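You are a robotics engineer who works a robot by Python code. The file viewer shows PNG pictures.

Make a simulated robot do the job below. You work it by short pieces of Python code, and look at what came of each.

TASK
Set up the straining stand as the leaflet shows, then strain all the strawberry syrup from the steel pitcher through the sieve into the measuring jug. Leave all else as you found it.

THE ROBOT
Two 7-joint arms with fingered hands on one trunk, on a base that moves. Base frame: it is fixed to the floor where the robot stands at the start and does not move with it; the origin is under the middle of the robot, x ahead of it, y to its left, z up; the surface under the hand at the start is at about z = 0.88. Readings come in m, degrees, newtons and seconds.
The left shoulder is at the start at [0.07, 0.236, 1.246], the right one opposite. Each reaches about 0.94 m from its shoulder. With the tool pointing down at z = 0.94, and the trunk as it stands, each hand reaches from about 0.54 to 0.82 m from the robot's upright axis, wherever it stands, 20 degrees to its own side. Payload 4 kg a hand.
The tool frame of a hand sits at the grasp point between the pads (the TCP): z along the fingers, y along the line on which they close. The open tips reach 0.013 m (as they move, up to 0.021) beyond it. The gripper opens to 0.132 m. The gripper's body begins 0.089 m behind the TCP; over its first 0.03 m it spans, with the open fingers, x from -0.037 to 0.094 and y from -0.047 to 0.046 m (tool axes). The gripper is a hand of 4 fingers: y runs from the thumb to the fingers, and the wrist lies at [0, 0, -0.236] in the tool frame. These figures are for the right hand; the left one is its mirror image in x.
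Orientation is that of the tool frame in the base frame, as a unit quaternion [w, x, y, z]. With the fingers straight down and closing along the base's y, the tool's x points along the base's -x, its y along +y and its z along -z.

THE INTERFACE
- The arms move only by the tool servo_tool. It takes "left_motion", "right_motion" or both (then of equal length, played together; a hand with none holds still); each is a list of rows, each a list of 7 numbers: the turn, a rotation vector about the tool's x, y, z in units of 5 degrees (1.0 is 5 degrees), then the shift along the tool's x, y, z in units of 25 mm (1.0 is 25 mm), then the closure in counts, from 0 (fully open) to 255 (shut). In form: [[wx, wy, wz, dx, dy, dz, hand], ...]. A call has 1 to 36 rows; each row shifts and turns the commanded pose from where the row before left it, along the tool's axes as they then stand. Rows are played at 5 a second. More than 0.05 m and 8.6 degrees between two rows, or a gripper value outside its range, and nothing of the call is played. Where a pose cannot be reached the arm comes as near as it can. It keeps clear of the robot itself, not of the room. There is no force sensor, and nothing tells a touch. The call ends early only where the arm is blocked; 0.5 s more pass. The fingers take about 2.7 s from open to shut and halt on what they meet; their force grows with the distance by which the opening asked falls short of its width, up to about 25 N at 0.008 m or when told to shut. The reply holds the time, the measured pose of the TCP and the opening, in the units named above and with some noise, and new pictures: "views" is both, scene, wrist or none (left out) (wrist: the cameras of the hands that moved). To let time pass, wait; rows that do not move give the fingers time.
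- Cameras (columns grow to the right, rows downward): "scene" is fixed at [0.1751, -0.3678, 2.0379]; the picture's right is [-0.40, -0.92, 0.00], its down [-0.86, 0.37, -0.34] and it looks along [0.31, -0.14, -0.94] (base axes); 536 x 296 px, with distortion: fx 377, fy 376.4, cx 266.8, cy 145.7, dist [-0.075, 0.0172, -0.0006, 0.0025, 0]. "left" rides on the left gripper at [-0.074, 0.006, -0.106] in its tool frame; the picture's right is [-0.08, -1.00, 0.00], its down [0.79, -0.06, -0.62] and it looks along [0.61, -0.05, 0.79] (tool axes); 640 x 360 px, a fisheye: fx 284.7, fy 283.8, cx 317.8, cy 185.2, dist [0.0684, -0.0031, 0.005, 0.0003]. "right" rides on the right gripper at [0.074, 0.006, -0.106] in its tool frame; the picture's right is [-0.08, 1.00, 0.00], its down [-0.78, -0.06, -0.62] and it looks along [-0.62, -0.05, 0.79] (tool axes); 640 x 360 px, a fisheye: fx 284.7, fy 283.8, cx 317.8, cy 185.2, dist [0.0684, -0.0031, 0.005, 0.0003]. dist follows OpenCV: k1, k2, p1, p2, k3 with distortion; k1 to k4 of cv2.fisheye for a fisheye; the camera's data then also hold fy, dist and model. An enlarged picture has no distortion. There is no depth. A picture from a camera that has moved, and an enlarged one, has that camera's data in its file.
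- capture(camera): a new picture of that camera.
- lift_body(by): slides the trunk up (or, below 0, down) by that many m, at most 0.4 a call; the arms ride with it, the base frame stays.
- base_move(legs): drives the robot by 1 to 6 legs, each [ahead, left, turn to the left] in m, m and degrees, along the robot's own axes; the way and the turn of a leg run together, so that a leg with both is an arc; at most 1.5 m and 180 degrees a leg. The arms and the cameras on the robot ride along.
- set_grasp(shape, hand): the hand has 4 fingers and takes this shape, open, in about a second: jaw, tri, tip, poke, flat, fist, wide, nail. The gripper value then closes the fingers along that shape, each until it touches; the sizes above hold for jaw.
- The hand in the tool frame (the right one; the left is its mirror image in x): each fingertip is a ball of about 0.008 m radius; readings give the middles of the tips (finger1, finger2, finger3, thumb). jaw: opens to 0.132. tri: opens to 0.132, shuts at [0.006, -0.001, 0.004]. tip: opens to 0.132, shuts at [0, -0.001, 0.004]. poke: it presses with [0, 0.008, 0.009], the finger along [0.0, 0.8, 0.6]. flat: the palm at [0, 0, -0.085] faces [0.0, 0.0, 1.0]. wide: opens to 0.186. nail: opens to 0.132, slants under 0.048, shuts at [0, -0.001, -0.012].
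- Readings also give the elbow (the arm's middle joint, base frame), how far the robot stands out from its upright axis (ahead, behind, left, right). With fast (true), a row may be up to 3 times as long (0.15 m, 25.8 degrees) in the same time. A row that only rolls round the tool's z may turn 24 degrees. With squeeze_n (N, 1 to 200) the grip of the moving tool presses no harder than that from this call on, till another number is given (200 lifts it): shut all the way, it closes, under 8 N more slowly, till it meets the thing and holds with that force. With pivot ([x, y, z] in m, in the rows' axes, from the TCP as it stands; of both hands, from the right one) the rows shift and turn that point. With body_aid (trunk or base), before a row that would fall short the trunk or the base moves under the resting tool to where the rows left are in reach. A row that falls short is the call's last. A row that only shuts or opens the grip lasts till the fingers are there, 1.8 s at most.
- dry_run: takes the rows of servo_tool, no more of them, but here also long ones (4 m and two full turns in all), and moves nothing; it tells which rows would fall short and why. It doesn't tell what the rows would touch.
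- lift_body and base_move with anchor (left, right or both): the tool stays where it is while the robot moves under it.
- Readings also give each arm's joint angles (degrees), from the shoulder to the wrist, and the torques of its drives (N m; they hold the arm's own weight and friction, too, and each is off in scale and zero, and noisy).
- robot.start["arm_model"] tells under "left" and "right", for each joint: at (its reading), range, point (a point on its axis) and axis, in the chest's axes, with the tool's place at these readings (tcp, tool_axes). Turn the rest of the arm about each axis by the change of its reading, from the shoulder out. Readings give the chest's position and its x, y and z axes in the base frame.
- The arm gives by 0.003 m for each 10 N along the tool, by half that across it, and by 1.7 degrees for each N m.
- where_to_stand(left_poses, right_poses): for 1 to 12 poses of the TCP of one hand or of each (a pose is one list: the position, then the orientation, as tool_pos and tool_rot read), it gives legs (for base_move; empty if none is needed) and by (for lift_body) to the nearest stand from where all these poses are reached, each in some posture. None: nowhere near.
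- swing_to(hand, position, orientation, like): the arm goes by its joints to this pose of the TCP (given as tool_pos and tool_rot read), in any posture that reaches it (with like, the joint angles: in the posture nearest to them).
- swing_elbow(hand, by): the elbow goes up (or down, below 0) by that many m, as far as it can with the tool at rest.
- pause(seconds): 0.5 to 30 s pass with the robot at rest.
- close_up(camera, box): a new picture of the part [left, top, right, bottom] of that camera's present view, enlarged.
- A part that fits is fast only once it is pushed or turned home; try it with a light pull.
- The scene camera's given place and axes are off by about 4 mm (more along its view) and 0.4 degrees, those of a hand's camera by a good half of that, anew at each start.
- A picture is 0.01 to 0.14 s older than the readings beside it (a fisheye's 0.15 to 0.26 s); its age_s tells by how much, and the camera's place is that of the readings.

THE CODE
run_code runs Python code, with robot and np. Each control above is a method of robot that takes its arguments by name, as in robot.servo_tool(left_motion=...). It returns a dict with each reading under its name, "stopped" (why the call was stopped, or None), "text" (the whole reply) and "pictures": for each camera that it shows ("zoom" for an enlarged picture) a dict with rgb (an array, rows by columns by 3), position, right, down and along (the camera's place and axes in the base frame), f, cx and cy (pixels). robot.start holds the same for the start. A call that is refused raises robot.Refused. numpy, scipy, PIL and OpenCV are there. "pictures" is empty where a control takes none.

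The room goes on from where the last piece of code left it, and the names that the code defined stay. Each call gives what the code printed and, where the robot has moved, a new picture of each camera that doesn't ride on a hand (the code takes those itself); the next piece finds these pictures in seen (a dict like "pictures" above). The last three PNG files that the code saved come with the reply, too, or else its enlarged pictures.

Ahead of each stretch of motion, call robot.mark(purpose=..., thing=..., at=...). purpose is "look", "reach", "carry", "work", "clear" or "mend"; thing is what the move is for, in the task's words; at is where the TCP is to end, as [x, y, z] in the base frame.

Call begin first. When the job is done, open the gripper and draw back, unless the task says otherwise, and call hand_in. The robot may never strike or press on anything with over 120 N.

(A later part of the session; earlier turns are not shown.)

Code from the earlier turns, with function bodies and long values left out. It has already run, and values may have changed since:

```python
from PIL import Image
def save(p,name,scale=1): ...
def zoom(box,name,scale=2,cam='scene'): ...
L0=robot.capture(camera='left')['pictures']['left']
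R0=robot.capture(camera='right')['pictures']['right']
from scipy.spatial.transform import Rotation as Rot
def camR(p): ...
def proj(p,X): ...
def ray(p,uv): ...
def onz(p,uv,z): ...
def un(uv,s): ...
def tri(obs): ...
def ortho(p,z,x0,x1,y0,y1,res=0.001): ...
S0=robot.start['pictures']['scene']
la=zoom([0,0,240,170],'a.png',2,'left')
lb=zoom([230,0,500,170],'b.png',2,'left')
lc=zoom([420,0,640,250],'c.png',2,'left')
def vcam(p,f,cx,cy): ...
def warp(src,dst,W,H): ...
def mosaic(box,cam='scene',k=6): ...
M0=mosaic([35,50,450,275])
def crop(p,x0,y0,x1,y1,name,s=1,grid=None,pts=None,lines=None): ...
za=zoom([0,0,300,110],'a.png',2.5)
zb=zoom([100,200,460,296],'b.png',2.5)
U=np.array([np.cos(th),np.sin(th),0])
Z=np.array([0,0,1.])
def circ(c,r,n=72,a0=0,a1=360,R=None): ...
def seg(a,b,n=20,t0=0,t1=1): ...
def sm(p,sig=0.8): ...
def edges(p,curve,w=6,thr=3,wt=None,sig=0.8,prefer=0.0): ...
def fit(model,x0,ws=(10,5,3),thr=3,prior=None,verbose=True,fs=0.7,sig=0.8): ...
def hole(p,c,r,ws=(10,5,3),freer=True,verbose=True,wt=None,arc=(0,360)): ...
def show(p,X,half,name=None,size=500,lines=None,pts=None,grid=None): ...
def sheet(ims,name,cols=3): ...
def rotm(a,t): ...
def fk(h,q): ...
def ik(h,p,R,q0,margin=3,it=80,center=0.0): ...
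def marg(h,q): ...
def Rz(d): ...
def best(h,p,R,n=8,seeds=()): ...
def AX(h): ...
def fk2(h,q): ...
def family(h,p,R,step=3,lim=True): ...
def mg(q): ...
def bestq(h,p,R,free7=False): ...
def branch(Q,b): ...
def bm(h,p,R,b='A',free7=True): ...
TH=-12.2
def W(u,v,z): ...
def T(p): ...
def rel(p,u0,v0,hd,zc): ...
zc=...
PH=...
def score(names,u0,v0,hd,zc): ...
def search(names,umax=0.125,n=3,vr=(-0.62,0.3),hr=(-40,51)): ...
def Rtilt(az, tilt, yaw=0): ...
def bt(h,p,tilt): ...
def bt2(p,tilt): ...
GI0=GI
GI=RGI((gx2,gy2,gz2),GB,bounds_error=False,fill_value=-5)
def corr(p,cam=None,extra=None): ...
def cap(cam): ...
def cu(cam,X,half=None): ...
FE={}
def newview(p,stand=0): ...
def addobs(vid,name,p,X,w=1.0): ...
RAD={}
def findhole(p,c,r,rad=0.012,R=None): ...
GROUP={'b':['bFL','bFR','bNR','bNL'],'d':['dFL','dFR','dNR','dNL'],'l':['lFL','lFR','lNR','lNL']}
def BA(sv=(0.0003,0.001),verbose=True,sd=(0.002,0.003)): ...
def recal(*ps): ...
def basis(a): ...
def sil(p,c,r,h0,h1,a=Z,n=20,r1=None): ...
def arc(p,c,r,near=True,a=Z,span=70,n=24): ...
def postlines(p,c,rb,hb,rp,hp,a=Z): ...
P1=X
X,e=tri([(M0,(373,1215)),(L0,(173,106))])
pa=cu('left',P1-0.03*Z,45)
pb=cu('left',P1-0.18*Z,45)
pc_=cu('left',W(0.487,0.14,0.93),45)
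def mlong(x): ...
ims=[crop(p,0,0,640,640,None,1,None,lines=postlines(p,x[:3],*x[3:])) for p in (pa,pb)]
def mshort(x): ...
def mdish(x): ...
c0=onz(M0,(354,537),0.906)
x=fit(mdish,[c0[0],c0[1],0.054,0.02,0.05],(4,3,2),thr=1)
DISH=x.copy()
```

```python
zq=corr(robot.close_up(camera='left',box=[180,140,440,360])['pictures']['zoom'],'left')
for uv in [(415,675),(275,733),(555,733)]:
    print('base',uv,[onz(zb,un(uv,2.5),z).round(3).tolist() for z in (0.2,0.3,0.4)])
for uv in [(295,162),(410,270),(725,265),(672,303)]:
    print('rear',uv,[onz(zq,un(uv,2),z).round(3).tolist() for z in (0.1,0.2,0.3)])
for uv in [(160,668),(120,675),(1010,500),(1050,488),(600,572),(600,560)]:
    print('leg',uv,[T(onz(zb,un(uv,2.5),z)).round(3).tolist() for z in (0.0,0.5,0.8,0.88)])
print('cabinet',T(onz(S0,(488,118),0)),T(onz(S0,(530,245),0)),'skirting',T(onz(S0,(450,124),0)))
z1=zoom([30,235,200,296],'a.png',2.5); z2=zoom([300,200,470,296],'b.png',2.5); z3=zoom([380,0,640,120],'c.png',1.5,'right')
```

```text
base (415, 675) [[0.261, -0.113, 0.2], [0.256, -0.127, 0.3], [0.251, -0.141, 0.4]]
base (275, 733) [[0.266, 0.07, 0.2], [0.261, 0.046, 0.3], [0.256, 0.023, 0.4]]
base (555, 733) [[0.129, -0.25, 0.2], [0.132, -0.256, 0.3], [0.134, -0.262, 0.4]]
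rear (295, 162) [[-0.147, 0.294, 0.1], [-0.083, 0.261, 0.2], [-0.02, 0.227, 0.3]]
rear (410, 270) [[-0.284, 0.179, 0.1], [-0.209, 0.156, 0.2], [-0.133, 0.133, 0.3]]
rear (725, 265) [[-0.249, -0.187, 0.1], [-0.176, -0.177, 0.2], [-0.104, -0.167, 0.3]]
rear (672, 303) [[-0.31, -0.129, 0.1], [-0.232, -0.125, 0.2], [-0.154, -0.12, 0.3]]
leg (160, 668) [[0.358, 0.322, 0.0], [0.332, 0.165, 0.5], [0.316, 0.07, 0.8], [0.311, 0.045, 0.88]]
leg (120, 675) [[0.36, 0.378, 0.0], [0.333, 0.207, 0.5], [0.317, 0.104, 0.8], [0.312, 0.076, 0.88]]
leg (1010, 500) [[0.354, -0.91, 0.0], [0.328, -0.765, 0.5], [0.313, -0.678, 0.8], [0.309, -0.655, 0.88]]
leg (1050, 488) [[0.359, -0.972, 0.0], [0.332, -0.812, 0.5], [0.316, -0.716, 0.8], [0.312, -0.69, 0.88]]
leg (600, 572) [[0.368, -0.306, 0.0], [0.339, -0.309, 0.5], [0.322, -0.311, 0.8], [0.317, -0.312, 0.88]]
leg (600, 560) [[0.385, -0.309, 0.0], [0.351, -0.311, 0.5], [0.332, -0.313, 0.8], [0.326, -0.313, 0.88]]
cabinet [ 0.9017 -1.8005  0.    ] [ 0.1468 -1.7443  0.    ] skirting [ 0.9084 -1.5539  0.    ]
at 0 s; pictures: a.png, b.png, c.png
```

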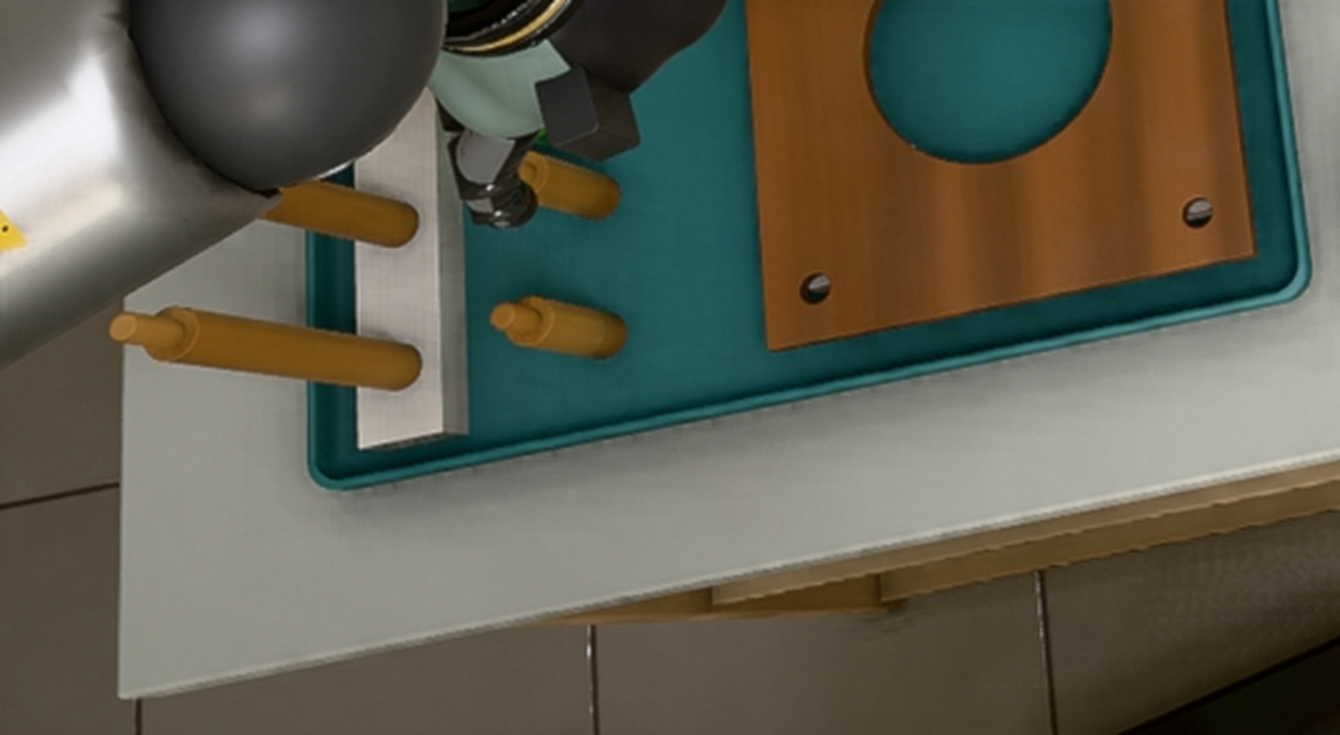

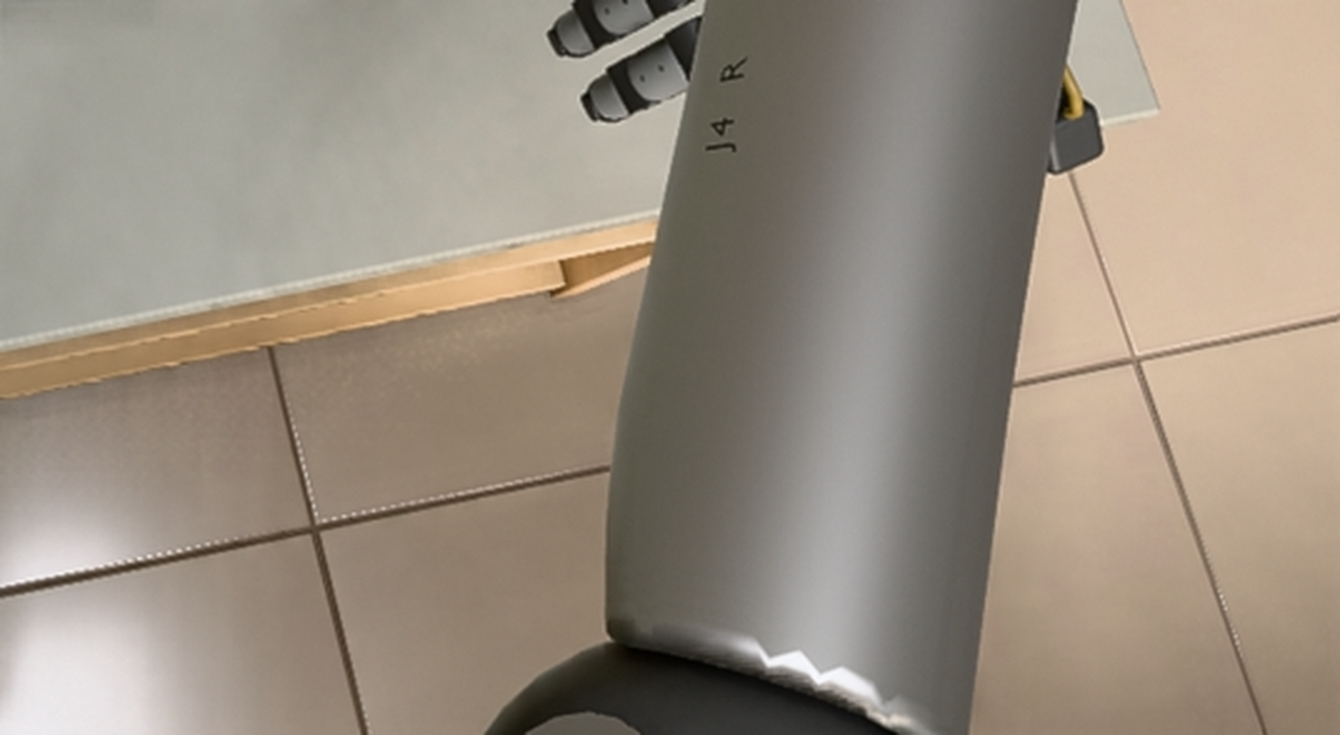

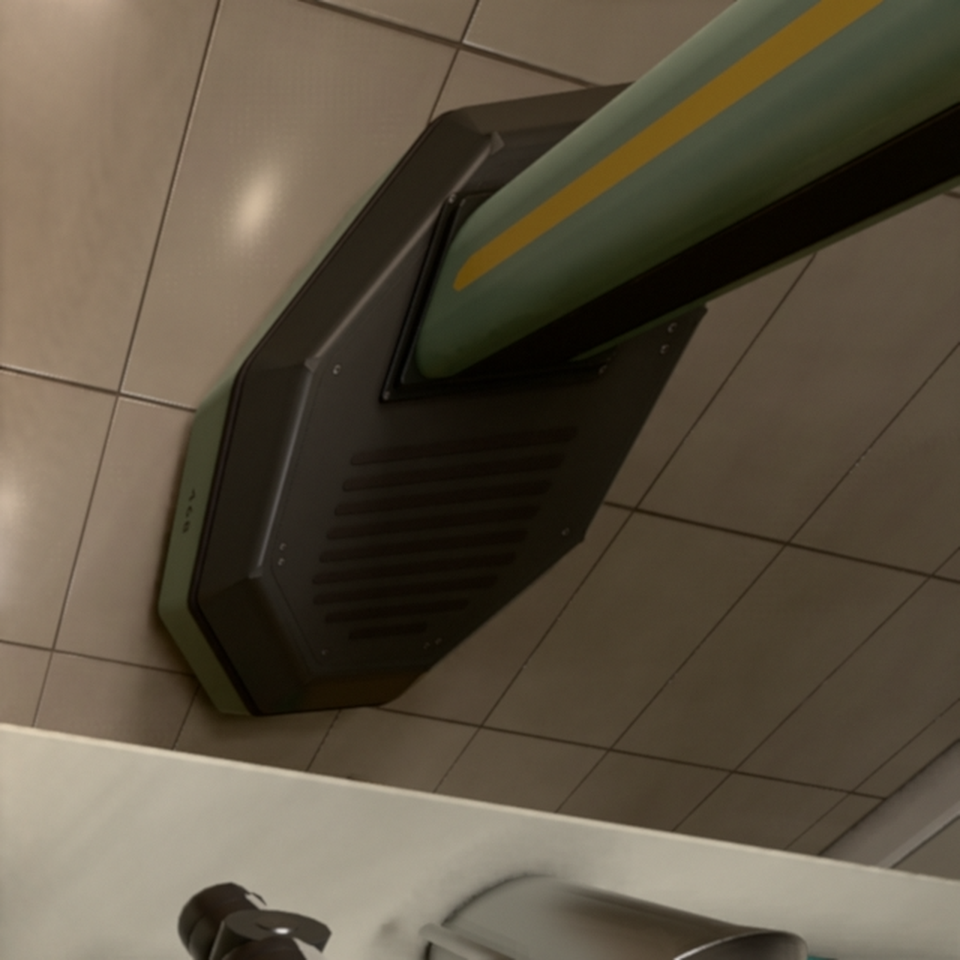

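```python
PH['dish']=[('l',(0.804,0.18,0.9)),('l',(0.804,0.18,0.95))]
PH['dishput']=[('l',(0.591,-0.395,0.92))]
def search(names,umax=0.031,n=3,vr=(-0.62,0.3),hr=(-50,31),G_=None):
    G_=G_ or GI
    pts=[x for nme in names for x in PH[nme]]; Pp=np.array([p for _,p in pts]); sg=np.array([1 if h=='l' else -1 for h,_ in pts])
    G=np.array([(u0,v0,hd,zz) for u0 in np.arange(-0.09,umax,0.02) for v0 in np.arange(*vr,0.02) for hd in range(*hr,5) for zz in (1.30,1.35,1.40,1.455)])
    d=Pp[None]-G[:,None,[0,1,3]]; c,s=np.cos(np.radians(G[:,2]))[:,None],np.sin(np.radians(G[:,2]))[:,None]
    Pq=np.stack([c*d[...,0]+s*d[...,1],(-s*d[...,0]+c*d[...,1])*sg,d[...,2]],-1); m=G_(Pq); sc=np.sort(m,1)[:,:2]@[1,0.1]
    print(names)
    for k in np.argsort(-sc)[:n]: print('  ',np.round(sc[k],1),np.round(G[k],2),m[k].round(0))
for names in (['dish','dishput'],['jug'],['dishput','jug'],['dark'],['light','caps']): search(names,G_=GI0)
print('lean')
for names in (['long'],['jug','long'],['long','dark'],['short'],['short','light','caps'],['jug','long','dark','short','light','caps']): search(names,n=4)
```

```text
['dish', 'dishput']
   26.9 [  0.03  -0.1  -45.     1.46] [24. 28. 26.]
   26.4 [  0.03  -0.08 -45.     1.46] [24. 24. 25.]
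   24.0 [  0.03  -0.08 -40.     1.4 ] [27. 22. 23.]
['jug']
   20.7 [ 0.03 -0.6  20.    1.46] [22. 19. 21.]
   20.5 [ 0.03 -0.56 15.    1.46] [21. 18. 21.]
   20.2 [ 0.03 -0.54 15.    1.46] [21. 18. 22.]
['dishput', 'jug']
   19.8 [ 0.03 -0.56 15.    1.46] [18. 21. 18. 21.]
   19.2 [ 0.03 -0.58 15.    1.46] [20. 22. 19. 17.]
   19.2 [ 0.03 -0.52 10.    1.46] [21. 18. 17. 20.]
['dark']
   21.4 [  0.03  -0.2  -35.     1.46] [22. 20. 22. 19.]
   21.4 [  0.03  -0.18 -35.     1.46] [27. 21. 19. 20.]
   21.3 [  0.03  -0.24 -30.     1.46] [27. 20. 19. 20.]
['light', 'caps']
   16.0 [  0.03  -0.34 -15.     1.46] [31. 20. 26. 16. 21. 20. 18. 24. 14.]
   14.0 [  0.01  -0.32 -20.     1.46] [31. 19. 15. 16. 20. 20. 17. 24. 13.]
   13.3 [  0.03  -0.32 -15.     1.46] [31. 20. 27. 20. 23. 21. 19. 22. 11.]
lean
['long']
   17.4 [ 0.03 -0.48  5.    1.46] [21. 16. 17. 29. 27. 30. 28. 31. 31. 20. 21.]
   16.4 [ 0.03 -0.46  5.    1.46] [20. 15. 20. 30. 28. 30. 28. 29. 29. 16. 17.]
   15.9 [-0.01 -0.46  0.    1.46] [20. 14. 15. 28. 27. 29. 27. 30. 29. 18. 19.]
   14.6 [ 0.01 -0.48  0.    1.46] [19. 13. 16. 28. 26. 29. 28. 30. 30. 24. 25.]
['jug', 'long']
   17.4 [ 0.03 -0.48  5.    1.46] [29. 27. 29. 21. 16. 17. 29. 27. 30. 28. 31. 31. 20. 21.]
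   16.4 [ 0.03 -0.46  5.    1.46] [29. 27. 30. 20. 15. 20. 30. 28. 30. 28. 29. 29. 16. 17.]
   14.6 [ 0.01 -0.48  0.    1.46] [18. 21. 23. 19. 13. 16. 28. 26. 29. 28. 30. 30. 24. 25.]
   14.5 [ 0.03 -0.44  5.    1.46] [28. 26. 31. 20. 14. 23. 29. 28. 30. 28. 27. 27. 13. 14.]
['long', 'dark']
   6.4 [ 0.03 -0.48  0.    1.46] [15. 10. 21. 28. 26. 30. 28. 31. 30. 27. 27. 43. 28.  5. 27.]
   6.3 [ 0.03 -0.52  0.    1.4 ] [11.  6.  7. 25. 23. 27. 25. 29. 29. 28. 27. 37. 24.  9. 25.]
   6.0 [ 0.03 -0.46  0.    1.46] [15.  9. 22. 29. 27. 30. 28. 31. 30. 24. 25. 42. 28.  5. 27.]
   5.4 [ 0.03 -0.44  0.    1.46] [14.  8. 23. 29. 27. 30. 28. 31. 31. 22. 23. 42. 28.  5. 28.]
['short']
   13.2 [  0.03  -0.26 -15.     1.46] [12. 39. 29. 28. 27. 27. 26. 25. 25. 15. 16.]
   12.3 [  0.01  -0.26 -15.     1.46] [11. 38. 23. 28. 27. 27. 26. 25. 25. 12. 12.]
   12.2 [ -0.01  -0.24 -20.     1.46] [11. 39. 23. 28. 27. 27. 25. 27. 28. 14. 15.]
   12.1 [  0.01  -0.28 -15.     1.46] [10. 39. 19. 27. 27. 27. 26. 27. 27. 17. 17.]
['short', 'light', 'caps']
   13.2 [  0.03  -0.26 -15.     1.46] [12. 39. 29. 28. 27. 27. 26. 25. 25. 15. 16. 40. 27. 41. 43. 41. 27. 26. 25. 16.]
   12.3 [  0.01  -0.26 -15.     1.46] [11. 38. 23. 28. 27. 27. 26. 25. 25. 12. 12. 39. 27. 44. 41. 39. 27. 26. 25. 13.]
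   12.2 [ -0.01  -0.24 -20.     1.46] [11. 39. 23. 28. 27. 27. 25. 27. 28. 14. 15. 40. 26. 40. 41. 39. 26. 25. 28. 15.]
   12.1 [  0.01  -0.28 -15.     1.46] [10. 39. 19. 27. 27. 27. 26. 27. 27. 17. 17. 40. 26. 43. 40. 39. 26. 26. 27. 17.]
['jug', 'long', 'dark', 'short', 'light', 'caps']
   -0.6 [ 0.03 -0.34  0.    1.46] [ 7. 13. 31. 11.  5. 23. 30. 29. 29. 28. 19. 20.  2.  3. 40. 30. -0. 28. 36. 33. -1. 29. 29. 28. 27. 20. 20.  4.  4. 37. 28. 43. 22. 23. 29. 27. 20.
  4.]
   -1.1 [ 0.03 -0.34  0.    1.4 ] [14. 14. 29.  3. -1. 18. 29. 29. 28. 27. 20. 20.  4.  4. 35. 29.  6. 28. 24. 32.  3. 29. 29. 27. 26. 20. 20.  4.  4. 34. 28. 37. 30. 30. 29. 26. 20.
  4.]
   -1.1 [ 0.03 -0.32  0.    1.46] [ 3.  8. 30. 11.  6. 23. 31. 30. 28. 28. 16. 16. -1.  0. 39. 30. -1. 25. 36. 34.  1. 30. 29. 28. 27. 16. 17.  0.  0. 37. 29. 42. 26. 25. 29. 27. 17.
  0.]
   -1.2 [ 0.03 -0.32  0.    1.4 ] [ 8.  8. 29.  3. -1. 18. 30. 29. 28. 28. 16. 17.  0.  0. 35. 29.  4. 25. 25. 32.  7. 29. 29. 27. 26. 17. 17.  0.  0. 34. 28. 37. 32. 30. 29. 26. 17.
  0.]
at 0 s; pictures: none, as the robot has not moved
```

```python
from scipy.spatial.transform import Slerp
ST={}; CMD={}; GRIP={'left':0,'right':0}; LOG=[]
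def q2R(q): return Rot.from_quat([q[1],q[2],q[3],q[0]]).as_matrix()
def R2q(R): q=Rot.from_matrix(R).as_quat(); return [float(q[3]),float(q[0]),float(q[1]),float(q[2])]
def upd(r):
    for k,v in r.items():
        if k not in('pictures','text','arm_model'): ST[k]=v
    LOG.append({k:v for k,v in r.items() if k not in('pictures','arm_model')})
    return r
def pose(h): return np.array(ST[h+'_tool_pos'],float),q2R(ST[h+'_tool_rot'])
def resync(*hs):
    for h in hs or ('left','right'): CMD[h]=pose(h)
upd(robot.start); resync()
def standnow():
    x,y,hd=ST['robot x, y, heading']; t=T(np.array([x,y,0])); return np.array([t[0],t[1],hd-TH,ST['chest position'][2]])
def goto(u0,v0,hd,anchor=None):
    s=standnow(); d=Rz(-s[2])@np.array([u0-s[0],v0-s[1],0]); turn=hd-s[2]
    return [float(d[0]),float(d[1]),float(turn)]
def status(h):
    p,R=pose(h); e=p-CMD[h][0]; er=np.degrees(Rot.from_matrix(R@CMD[h][1].T).as_rotvec())
    print(h,'t=%.1f'%ST['time'],'T',T(p),'err mm',(T(e)*1000).round(1),'deg',T(er).round(2),'open',ST[h+'_opening'],'q',ST[h+'_joint angles'],'chest z',ST['chest position'][2],'stopped',ST['stopped'])
robot.mark(purpose='reach',thing='green dish',at=[0.8236,0.0059,0.897])
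r=upd(robot.lift_body(by=0.16,anchor='left')); print(r['text'])
pR=cap('right'); pL=cap('left')
Image.fromarray(np.vstack([pL['rgb'],pR['rgb']])).resize((960,1080),Image.LANCZOS).save('a.png')
z1=zoom([440,200,640,360],'b.png',1.5,'right'); corr(z1,'right')
```

```text
time: 3.0
left_tool_pos: [0.4781, -0.0815, 1.1008]
left_tool_rot: [-0.002, 0.0, 1.0, 0.001]
left_opening: 0.1318
left_shape: jaw
left_fingertips: [[-0.0228, 0.0746, 0.0054], [-0.0002, 0.0738, 0.005], [0.0231, 0.0739, 0.0051], [0.0002, -0.0756, 0.0039]]
left_joint angles: [112.9, -5.2, -116.9, 90.8, -60.6, 22.4, -83.6]
left_joint torques: [25.68, 3.47, 6.0, -2.25, 0.06, -0.05, -0.03]
left_elbow: [0.3916, 0.1743, 1.5257]
right_tool_pos: [0.2408, -0.7506, 1.2972]
right_tool_rot: [-0.001, 0.001, 1.0, 0.001]
right_opening: 0.1317
right_shape: jaw
right_fingertips: [[0.0233, 0.0746, 0.0048], [0.0007, 0.0746, 0.0052], [-0.0228, 0.0742, 0.0053], [0.0002, -0.075, 0.004]]
right_joint angles: [8.7, 133.9, -43.7, 78.3, -69.2, 48.5, -23.3]
right_joint torques: [5.31, 20.45, 5.88, -7.03, -0.12, -0.03, -0.22]
right_elbow: [0.0565, -0.5009, 1.6297]
trunk travel left (down, up): [-0.885, 0.055]
robot x, y, heading: [-0.0023, -0.0011, -0.0]
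stands out: [0.579, 0.288, 0.295, 0.837]
chest position: [0.0027, -0.0028, 1.4053]
chest axes: [[1.0, 0.0, -0.0026], [0.0, 1.0, 0.0027], [0.0026, -0.0027, 1.0]]
at 3 s; pictures: scene, a.png, b.png
```

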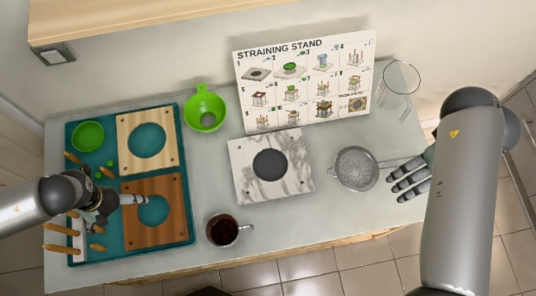

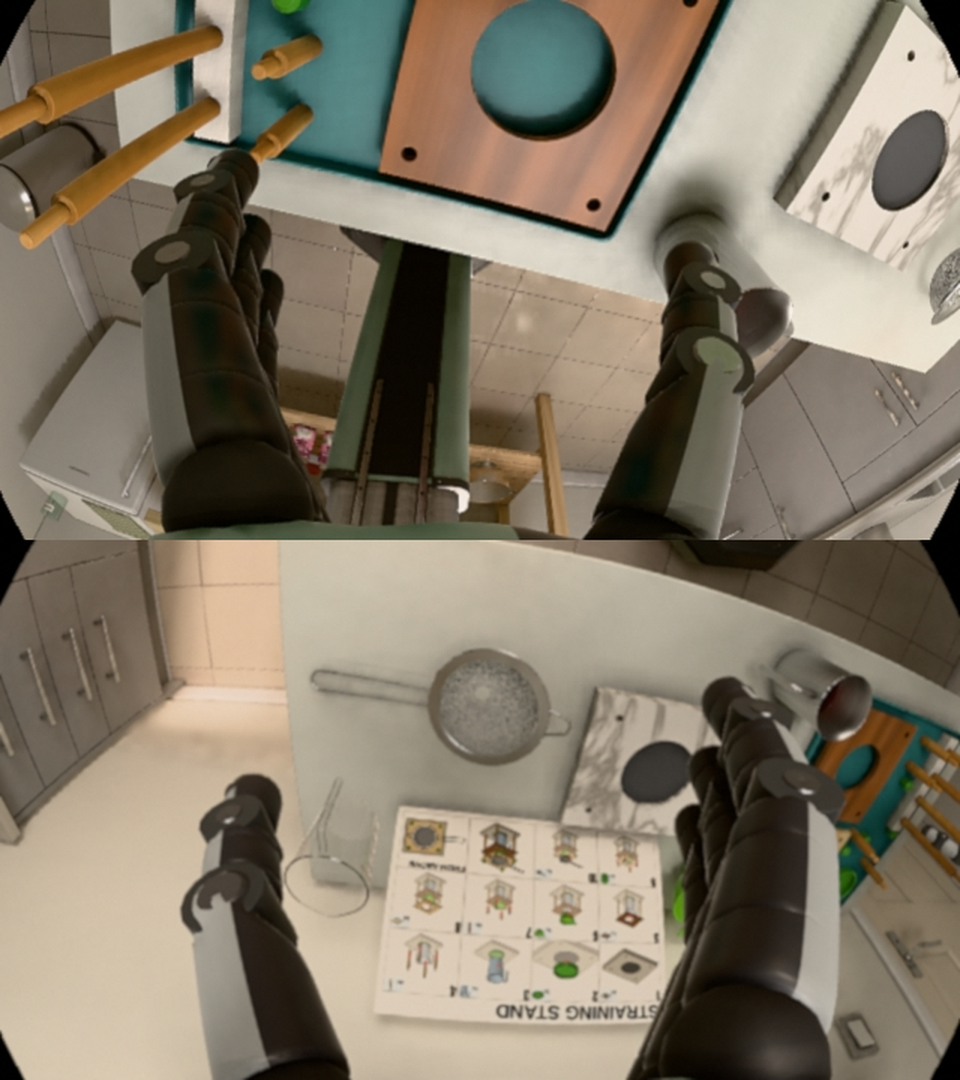

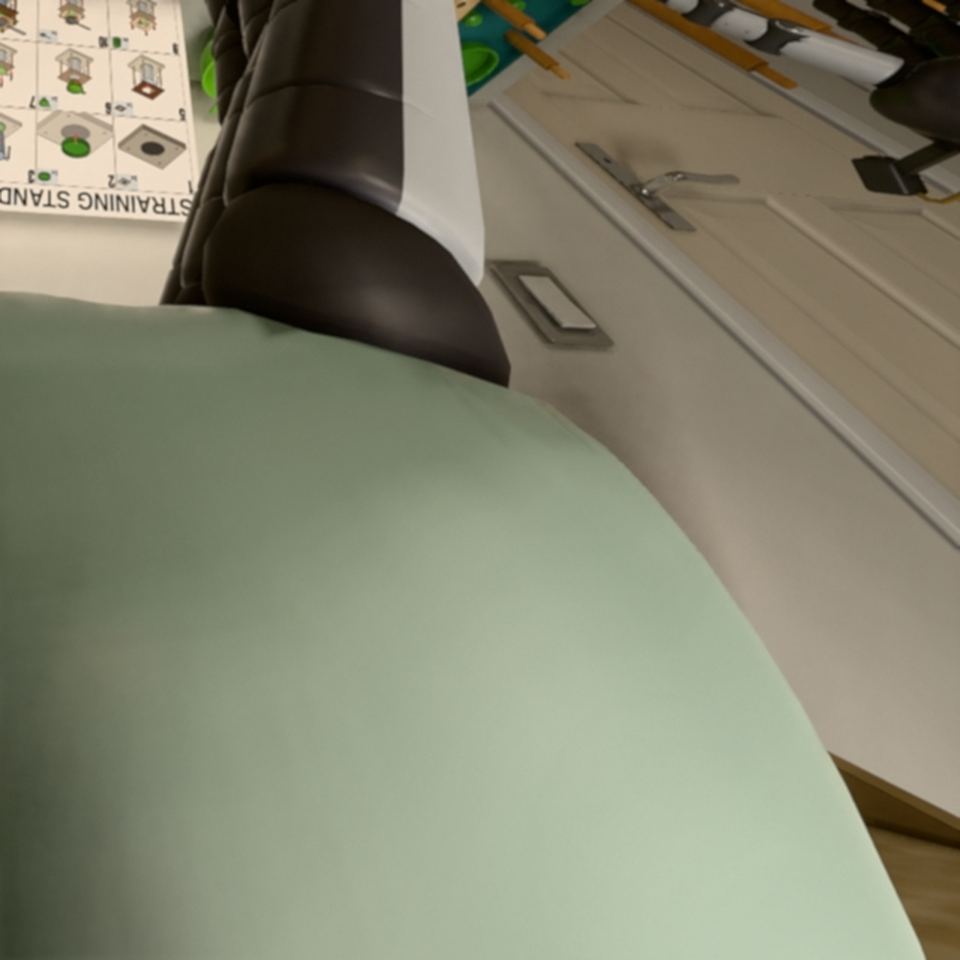

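```python
def onu(p,uv,u):
    d=ray(p,uv)[0]; return p['position']+d*(u-p['position']@U)/(d@U)
print('switch',[ (T(x),e) for x,e in [tri([(z1,un((555,303),1.5)),(corr(za,'scene'),un((258,287),2.5))])]])
for uv in [(828,752),(958,817),(868,824),(958,848)]:
    print(uv,[T(onu(z1,un(uv,1.5),u)).round(3).tolist() for u in (0.7,0.8,0.92)])
print('scene shelf corner top',[T(onu(za,un((137,212),2.5),u)).round(3).tolist() for u in (0.6,0.65,0.7,0.75,0.8)])
print('scene shelf corner bottom',[T(onu(za,un((163,240),2.5),u)).round(3).tolist() for u in (0.6,0.65,0.7,0.75,0.8)])
z2=zoom([0,200,200,360],'a.png',1.5,'right'); corr(z2,'right')
pj=cu('right',W(0.745,-0.84,0.97),60); pl=corr(robot.close_up(camera='right',box=[240,170,460,340])['pictures']['zoom'],'right')
sheet([crop(pj,0,0,640,640,None,1,50),crop(pl,0,0,640,640,None,1,50)],'b.png',2)
```

```text
switch [(array([0.9123, 0.1404, 1.1951]), [0.0004, 0.0004])]
(828, 752) [[0.7, -0.222, 1.459], [0.8, -0.097, 1.474], [0.92, 0.052, 1.491]]
(958, 817) [[0.7, -0.178, 1.475], [0.8, -0.042, 1.494], [0.92, 0.121, 1.517]]
(868, 824) [[0.7, -0.229, 1.476], [0.8, -0.107, 1.495], [0.92, 0.04, 1.518]]
(958, 848) [[0.7, -0.192, 1.482], [0.8, -0.059, 1.503], [0.92, 0.1, 1.527]]
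scene shelf corner top [[0.6, -0.064, 1.634], [0.65, -0.027, 1.576], [0.7, 0.009, 1.519], [0.75, 0.046, 1.462], [0.8, 0.082, 1.404]]
scene shelf corner bottom [[0.6, -0.063, 1.62], [0.65, -0.027, 1.561], [0.7, 0.01, 1.501], [0.75, 0.046, 1.442], [0.8, 0.083, 1.383]]
at 3 s; pictures: a.png, b.png
```

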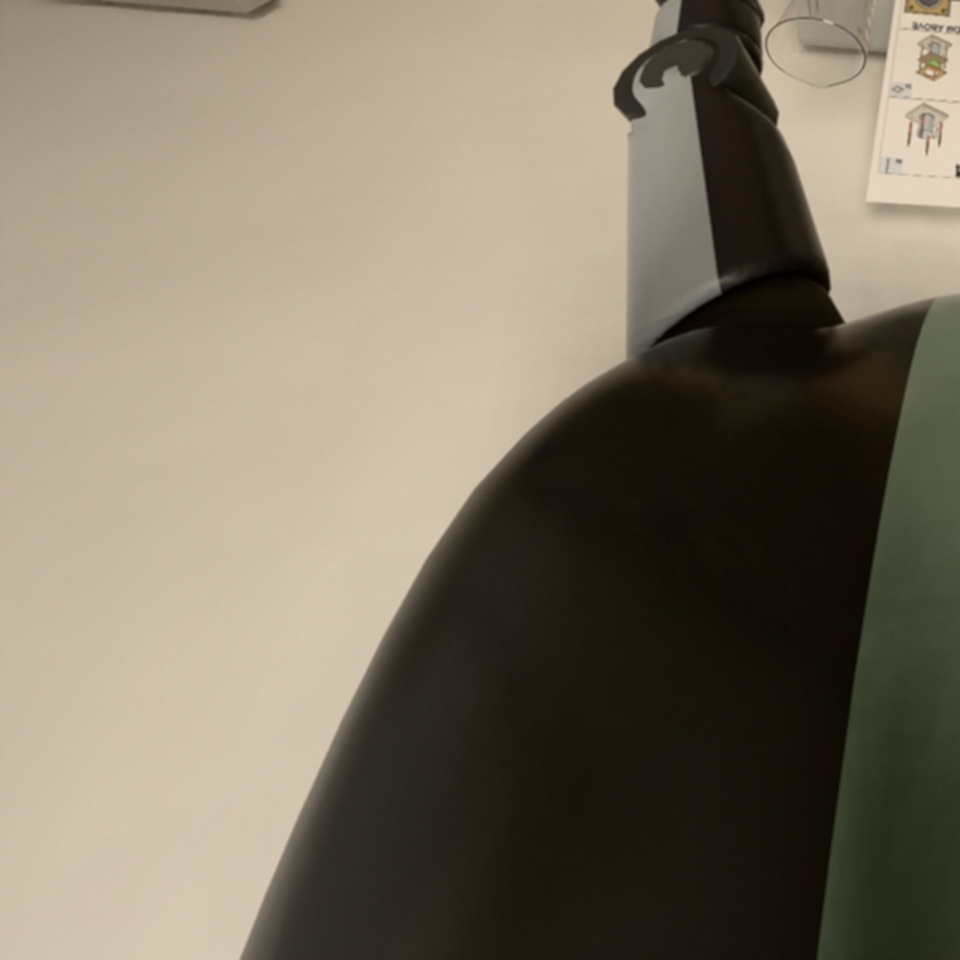

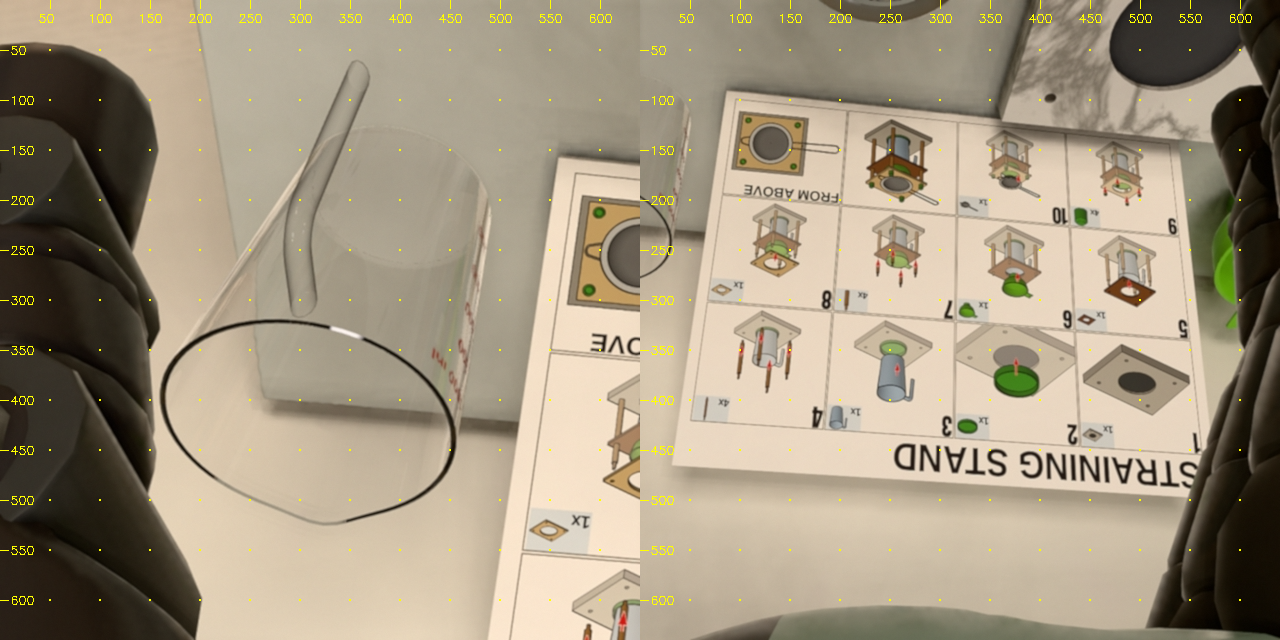

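```python
def observe(cam,names,stand,half=40,w=1.0,draw=None,rad=0.006,qmin=0.12,P=None):
    P=P or cap(cam); vid=newview(P,stand); ims=[]
    for n in names:
        uv=proj(P,FE[n])[0]; cz=camR(P)@(FE[n]-P['position'])
        if not(8<uv[0]<632 and 8<uv[1]<352 and cz[2]>0.45*np.linalg.norm(cz)): continue
        p=cu(cam,FE[n],half); u2=proj(p,FE[n])[0]
        if not(25<u2[0]<615 and 25<u2[1]<615): continue
        try: c,rr,qq=findhole(p,FE[n],RAD[n],rad)
        except Exception as ex: continue
        good=qq>qmin and abs(rr-RAD[n])<0.0005
        print(' ',n,(T(c-FE[n])*1000).round(1)[:2],round(2*rr,4),round(qq,2),'ok' if good else 'skip')
        if good: addobs(vid,n,p,c,w)
        rp=np.linalg.norm(proj(p,circ(c,rr))-proj(p,c),axis=1).max(); ims.append(show(p,c,int(rp*1.8)+4,size=200,lines=[circ(c,rr)]))
    if draw and ims: sheet(ims,draw,6)
    return vid
for n in RAD:
    if n[0]=='b' and n!='bC': RAD[n]=0.00515
    if n[0] in 'dl' and n[1]!='C': RAD[n]=0.0060
HN=GROUP['b']+GROUP['d']+GROUP['l']
observe('right',HN,0,P=pR,draw='b.png')
def mjug(x):
    c=np.array(x[:3]); a0=np.degrees(np.arctan2(U[1],U[0]))
    return [(p,circ(c,x[3],80,a0+50,a0+310),[-.6,-.6,-.6]) for p in (M0,pj)]
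X,e=tri([(M0,(2268,185)),(pj,(308,415))]); print(T(X),e)
x=fit(mjug,[*X,0.058],(14,8,4,3)); JUG=x.copy(); print('jug rim',T(x[:3]),x[3])
def mjb(x):
    c=np.array([JUG[0],JUG[1],x[0]]); return [(p,arc(p,c,x[1],True,span=75,n=40)) for p in (M0,pj)]
xb=fit(mjb,[0.881,0.047],(8,5,3),thr=1)
for n,a,b in (('leaf BR',(M0,(2067,399)),(pl,(87,91))),('leaf TR',(za,None),None),('handle end',(M0,(2263,447)),(pj,(357,72))),('handle root',(M0,(2298,293)),(pj,(303,305))),('handle bend',(M0,(2314,362)),(pj,(299,240))),('spout',(M0,(2230,78)),(pj,(330,523)))):
    if b: X,e=tri([a,b]); print(n,T(X),e)
X,e=tri([(S0,(376,29.5)),(pl,(33,465))]); print('leaf TR',T(X),e)
print('leaf TL',T(onz(S0,(232.5,52),X[2])),'leaf BL',T(onz(M0,(1325,533),0.883)))
sheet([crop(pj,0,0,640,640,None,1,None,lines=[circ(JUG[:3],JUG[3]),circ([JUG[0],JUG[1],xb[0]],xb[1])]),crop(M0,2040,60,2440,460,None,1.6,lines=[circ(JUG[:3],JUG[3]),circ([JUG[0],JUG[1],xb[0]],xb[1])])],'a.png',2)
print(goto(0.025,-0.03,-25))
```

```text
bFL [5.7 5. ] 0.0101 0.02 skip
  bFR [ 0.3 -0.5] 0.0102 0.29 ok
  bNR [ 0.1 -0.6] 0.0103 0.35 ok
  bNL [-4.5 -4. ] 0.0088 0.03 skip
  dFL [-0.9 -0.1] 0.0113 0.25 ok
  dFR [13.9  9.7] 0.0699 0.0 skip
  dNR [ 9.  -1.5] 0.0144 -0.0 skip
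  dNL [-1.   0.2] 0.0114 0.26 ok
  lFL [-20.9  10.4] 0.0644 0.01 skip
  lFR [-0.3  1.7] 0.0172 0.01 skip
  lNR [-6.8 -8.7] 0.0107 0.0 skip
  lNL [-0.7  0.5] 0.0113 0.25 ok
[ 0.7535 -0.8402  1.0227] [0.0, 0.0]
  fit n=157/160 med=0.52 in=0.64 [ 0.5576 -0.9773  1.0293  0.0582]
jug rim [ 0.7515 -0.8374  1.0293] 0.05816752954582398
  fit n=75/80 med=0.62 in=0.64 [0.8834 0.0448]
leaf BR [ 0.7128 -0.7584  0.885 ] [0.0003, 0.0003]
handle end [ 0.6499 -0.8389  0.9235] [0.0002, 0.0002]
handle root [ 0.6918 -0.8363  1.0224] [0.0004, 0.0004]
handle bend [ 0.6515 -0.8303  1.0296] [0.0022, 0.0022]
spout [ 0.8132 -0.8352  1.0306] [0.0012, 0.0012]
leaf TR [ 0.8589 -0.7557  1.1467] [0.0016, 0.0016]
leaf TL [ 0.8598 -0.3387  1.1467] leaf BL [ 0.7128 -0.3368  0.883 ]
[0.020395653463490745, -0.03350559673996759, -37.2]
at 3 s; pictures: b.png, a.png
```

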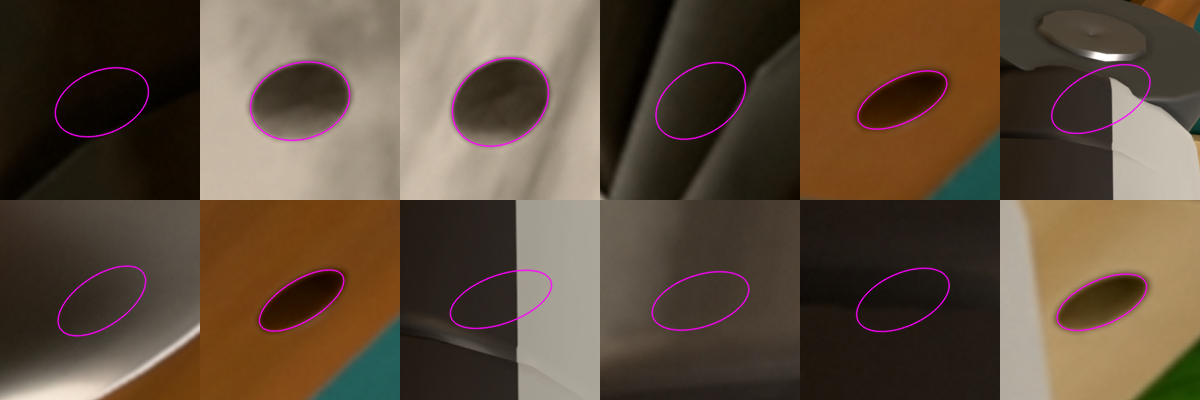

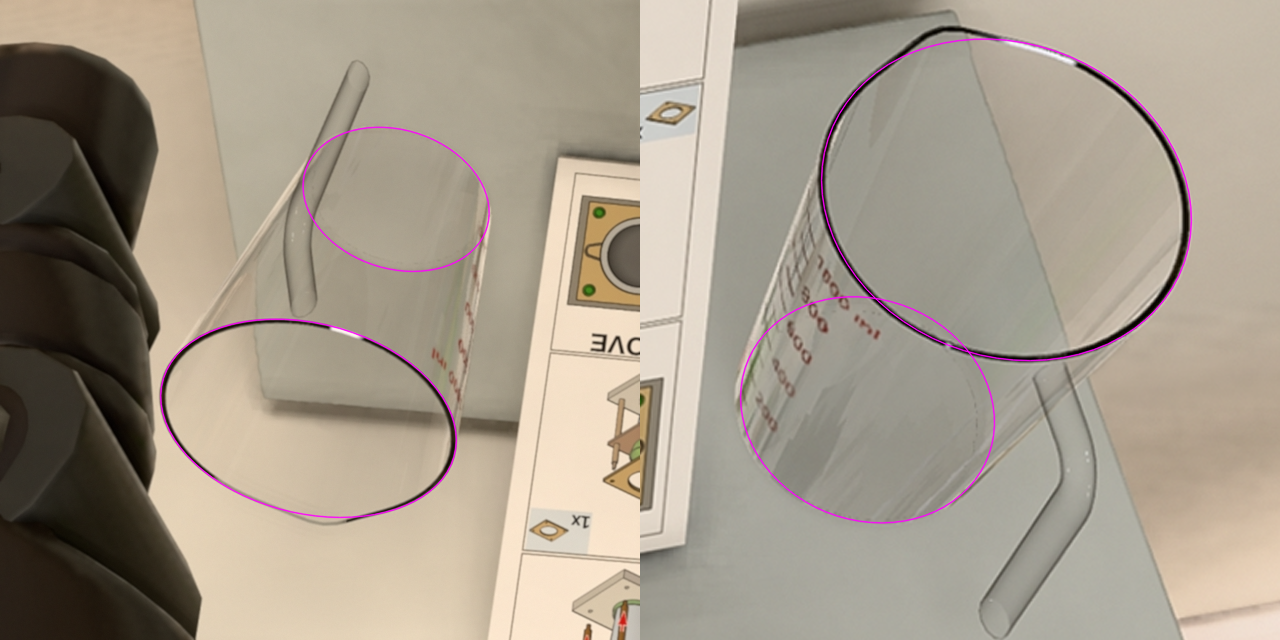

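```python
def arcleg(u0,v0,hd,frm=None):
    s=standnow() if frm is None else frm; d=Rz(-s[2])@np.array([u0-s[0],v0-s[1],0]); turn=hd-s[2]
    d=Rz(-turn/2)@d/np.sinc(turn/360); return [float(d[0]),float(d[1]),float(turn)]
leg=arcleg(0.025,-0.03,-25); print(leg)
r=upd(robot.base_move(legs=[leg])); resync(); print(r['text']); print(standnow())
def RT(yaw,az=0,tilt=0):
    """tool down; yaw and lean azimuth in the table frame (yaw 0: fingers to the left, +v)"""
    return Rtilt(az+TH,tilt,yaw+TH)
def rv(Ra,Rb): return Rot.from_matrix(Ra.T@Rb).as_rotvec()
def plan(h,wps,v=0.04,w=7.5,blend=0.04,start=None,g0=None,ramp=2.0,vend=None):
    """wps: list of dict(p,R,g,v,b); rounded corners, eased ends; returns poses"""
    p0,R0=start or CMD[h]; g0=GRIP[h] if g0 is None else g0
    K=[dict(p=np.array(p0),R=R0,g=g0)]
    for x in wps:
        K.append(dict(p=np.array(x.get('p',K[-1]['p']),float),R=x.get('R',K[-1]['R']),g=x.get('g',K[-1]['g']),v=x.get('v',v),b=x.get('b',blend),w=x.get('w',w)))
    n=len(K)-1; Ls=[max(np.linalg.norm(K[i+1]['p']-K[i]['p']),np.linalg.norm(rv(K[i]['R'],K[i+1]['R']))*0.1,1e-6) for i in range(n)]
    def lin(i,t):
        a,b=K[i],K[i+1]; return a['p']+(b['p']-a['p'])*t,a['R']@Rot.from_rotvec(rv(a['R'],b['R'])*t).as_matrix(),a['g']+(b['g']-a['g'])*t
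    def mix(A,B,t): return A[0]+(B[0]-A[0])*t,A[1]@Rot.from_rotvec(rv(A[1],B[1])*t).as_matrix(),A[2]+(B[2]-A[2])*t
    bl=[0]+[min(K[i]['b'],0.48*Ls[i-1],0.48*Ls[i]) for i in range(1,n)]+[0]
    D=[];Vv=[]
    for i in range(n):
        t0,t1=bl[i]/Ls[i],1-bl[i+1]/Ls[i]
        for t in np.linspace(t0,t1,40): D.append(lin(i,t)); Vv.append((K[i+1]['v'],K[i+1]['w']))
        if i<n-1 and bl[i+1]>0:
            for t in np.linspace(0,1,22)[1:-1]:
                D.append(mix(lin(i,t1+(1-t1)*t),lin(i+1,bl[i+1]/Ls[i+1]*t),t)); Vv.append((K[i+1]['v']*(1-t)+K[i+2]['v']*t,K[i+1]['w']*(1-t)+K[i+2]['w']*t))
    s=[0]
    for a,b,(vv,ww) in zip(D[:-1],D[1:],Vv[1:]): s.append(s[-1]+max(np.linalg.norm(b[0]-a[0])/vv,np.degrees(np.linalg.norm(rv(a[1],b[1])))/ww,abs(b[2]-a[2])/40,1e-9))
    s=np.array(s); N=max(1,int(np.ceil(s[-1]+(ramp if s[-1]>1.5 else 0.0))))
    wt=np.minimum(1,np.minimum(np.arange(N)+0.7,np.arange(N)[::-1]+0.5)/max(ramp,1e-6))
    while (wt/wt.sum()*s[-1]).max()>1.02: N+=1; wt=np.minimum(1,np.minimum(np.arange(N)+0.7,np.arange(N)[::-1]+0.5)/max(ramp,1e-6))
    out=[]
    for c in np.cumsum(wt)/wt.sum()*s[-1]:
        k=min(max(np.searchsorted(s,c),1),len(s)-1); out.append(mix(D[k-1],D[k],np.clip((c-s[k-1])/(s[k]-s[k-1]),0,1)))
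    return out
def torows(h,poses,start=None):
    p,R=start or CMD[h]; rows=[]
    for q,Q,g in poses:
        rows.append([float(t) for t in np.r_[np.degrees(rv(R,Q))/5,R.T@(q-p)/0.025]]+[int(round(g))]); p,R=q,Q
    return rows
def dry(h,poses,start=None):
    if len(poses)>36: poses=[poses[i] for i in np.round(np.linspace(0,len(poses)-1,36)).astype(int)]
    r=robot.dry_run(**{h+'_motion':torows(h,poses,start)}); print(r['text'].split('\n')[0][:420]); return r
def play(h,poses,views='none',**kw):
    for i in range(0,len(poses),36):
        ch=poses[i:i+36]; r=upd(robot.servo_tool(**{h+'_motion':torows(h,ch)},views=views,**kw))
        CMD[h]=(ch[-1][0].copy(),ch[-1][1].copy()); GRIP[h]=int(round(ch[-1][2]))
        if r['stopped']: print('STOPPED',r['stopped']); status(h); resync(h); return r
    status(h); return r
def tochest(p,R,st=None):
    s=standnow() if st is None else st; Q=Rz(-(s[2]+TH)); return Q@(np.asarray(p)-W(s[0],s[1],s[3])),Q@R
def check(h,poses,st=None,b='A',every=3):
    for q,Q,g in poses[::-1][::every][::-1]:
        m,j=bm(h,*tochest(q,Q,st),b,free7=False); print(T(q).round(3),'m %.0f'%m,None if j is None else j.round(0))
DC=np.array([DISH[0],DISH[1],0.884])
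P_=plan('left',[dict(p=DC+W(-0.02,-0.02,0.13),R=RT(135)),dict(p=DC+0.075*Z)]); print(len(P_)); check('left',P_); dry('left',P_)
```

```text
[0.030551063838628077, -0.025699176604778096, -37.2]
time: 5.3
left_tool_pos: [0.3576, -0.3844, 1.1005]
left_tool_rot: [-0.001, 0.312, 0.95, 0.001]
left_opening: 0.1318
left_shape: jaw
left_fingertips: [[-0.0228, 0.0746, 0.0054], [-0.0002, 0.0738, 0.005], [0.0231, 0.0739, 0.0051], [0.0002, -0.0756, 0.0039]]
left_joint angles: [113.0, -5.2, -116.9, 90.8, -60.6, 22.5, -83.6]
left_joint torques: [25.12, 2.59, 6.14, -2.32, 0.07, -0.14, 0.04]
left_elbow: [0.4415, -0.1256, 1.5256]
right_tool_pos: [-0.2286, -0.7791, 1.3004]
right_tool_rot: [-0.001, 0.312, 0.95, 0.001]
right_opening: 0.1317
right_shape: jaw
right_fingertips: [[0.0233, 0.0746, 0.0048], [0.0007, 0.0746, 0.0052], [-0.0228, 0.0742, 0.0053], [0.0002, -0.075, 0.004]]
right_joint angles: [8.7, 134.0, -43.6, 78.3, -69.2, 48.5, -23.3]
right_joint torques: [4.99, 19.35, 5.37, -6.99, 0.01, -0.05, -0.22]
right_elbow: [-0.2303, -0.4739, 1.6299]
trunk travel left (down, up): [-0.885, 0.055]
robot x, y, heading: [0.0194, -0.0347, -36.2]
stands out: [0.58, 0.288, 0.295, 0.835]
chest position: [0.0231, -0.039, 1.4049]
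chest axes: [[0.8043, -0.5943, -0.0032], [0.5943, 0.8043, 0.0019], [0.0014, -0.0034, 1.0]]
[  0.0263  -0.0298 -24.       1.4049]
25
[ 0.436 -0.293  1.099] m 19 [ 110.   -4. -114.   88.  -65.   21.  -85.]
[ 0.482 -0.233  1.088] m 25 [ 113.    5. -121.   96.  -59.   20.  -67.]
[ 0.531 -0.17   1.076] m 23 [ 112.   15. -124.   99.  -60.   17.  -54.]
[ 0.579 -0.107  1.064] m 21 [ 109.   26. -123.   98.  -63.   13.  -43.]
[ 0.627 -0.044  1.052] m 21 [ 108.   34. -126.   94.  -63.   13.  -32.]
[0.676 0.019 1.041] m 19 [ 106.   40. -126.   87.  -65.   13.  -24.]
[0.724 0.082 1.029] m 19 [ 103.   43. -127.   76.  -65.   16.  -14.]
[0.772 0.145 1.016] m 19 [  98.   43. -127.   60.  -65.   21.   -7.]
[0.804 0.18  0.959] m 21 [  86.   36. -126.   36.  -62.   28.  -13.]
every row is in reach
at 5 s; pictures: scene
```

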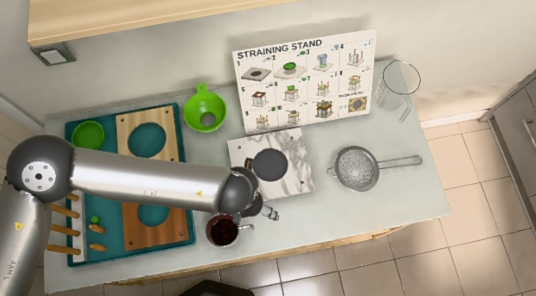

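```python
pL=cap('left'); save(pL,'a.png',2)
observe('left',HN,1,P=pL,draw='b.png')
PPa=cu('left',W(0.40,-0.222,0.95),90)
Msv=corr(mosaic([325,135,430,200]),'scene')
BA()
sheet([crop(PPa,0,0,640,640,None,1,50),crop(Msv,0,0,Msv['rgb'].shape[1],Msv['rgb'].shape[0],None,1,50)],'c.png',2)
```

```text
dFL [ 4.  -1.1] 0.0115 0.34 ok
  dFR [4.3 0.2] 0.0117 0.36 ok
  dNR [2.4 0.1] 0.0129 0.04 skip
  dNL [ 4.8 -0.6] 0.0115 0.2 ok
cost 19.1 nobs 64
scene [-2.03 -0.01  1.96  4.3  -4.16 -6.17] +- [1.64 2.   2.57 1.67 1.38 1.69]
left [ 1.09  0.68 -2.03  0.05  1.3  -0.3 ] +- [1.26 1.34 1.62 1.37 1.39 1.6 ]
right [-0.4  -0.18  3.08  0.33 -2.03  1.16] +- [1.33 1.29 1.71 1.67 1.65 1.66]
res mm rms 0.063 worst [(1, 'dFL', 0.21), (4, 'dFL', 0.19), (0, 'dFR', 0.16), (1, 'bFR', 0.16)]
view rms [0.06 0.07 0.03 0.28 0.45 0.3 ] stands {1: array([-3.26, -0.15,  0.55])}
bFL [ 0.6672 -0.3095  0.9075] [1.42 1.15 1.7 ]
bNR [ 0.5175 -0.4803  0.9075] [1.32 1.15 1.7 ]
dNL [0.4298 0.0556 0.9097] [1.38 1.36 1.69]
lNL [0.6644 0.0569 0.9093] [1.58 1.38 1.75]
pattern 0.1702 0.1503
at 5 s; pictures: a.png, b.png, c.png
```

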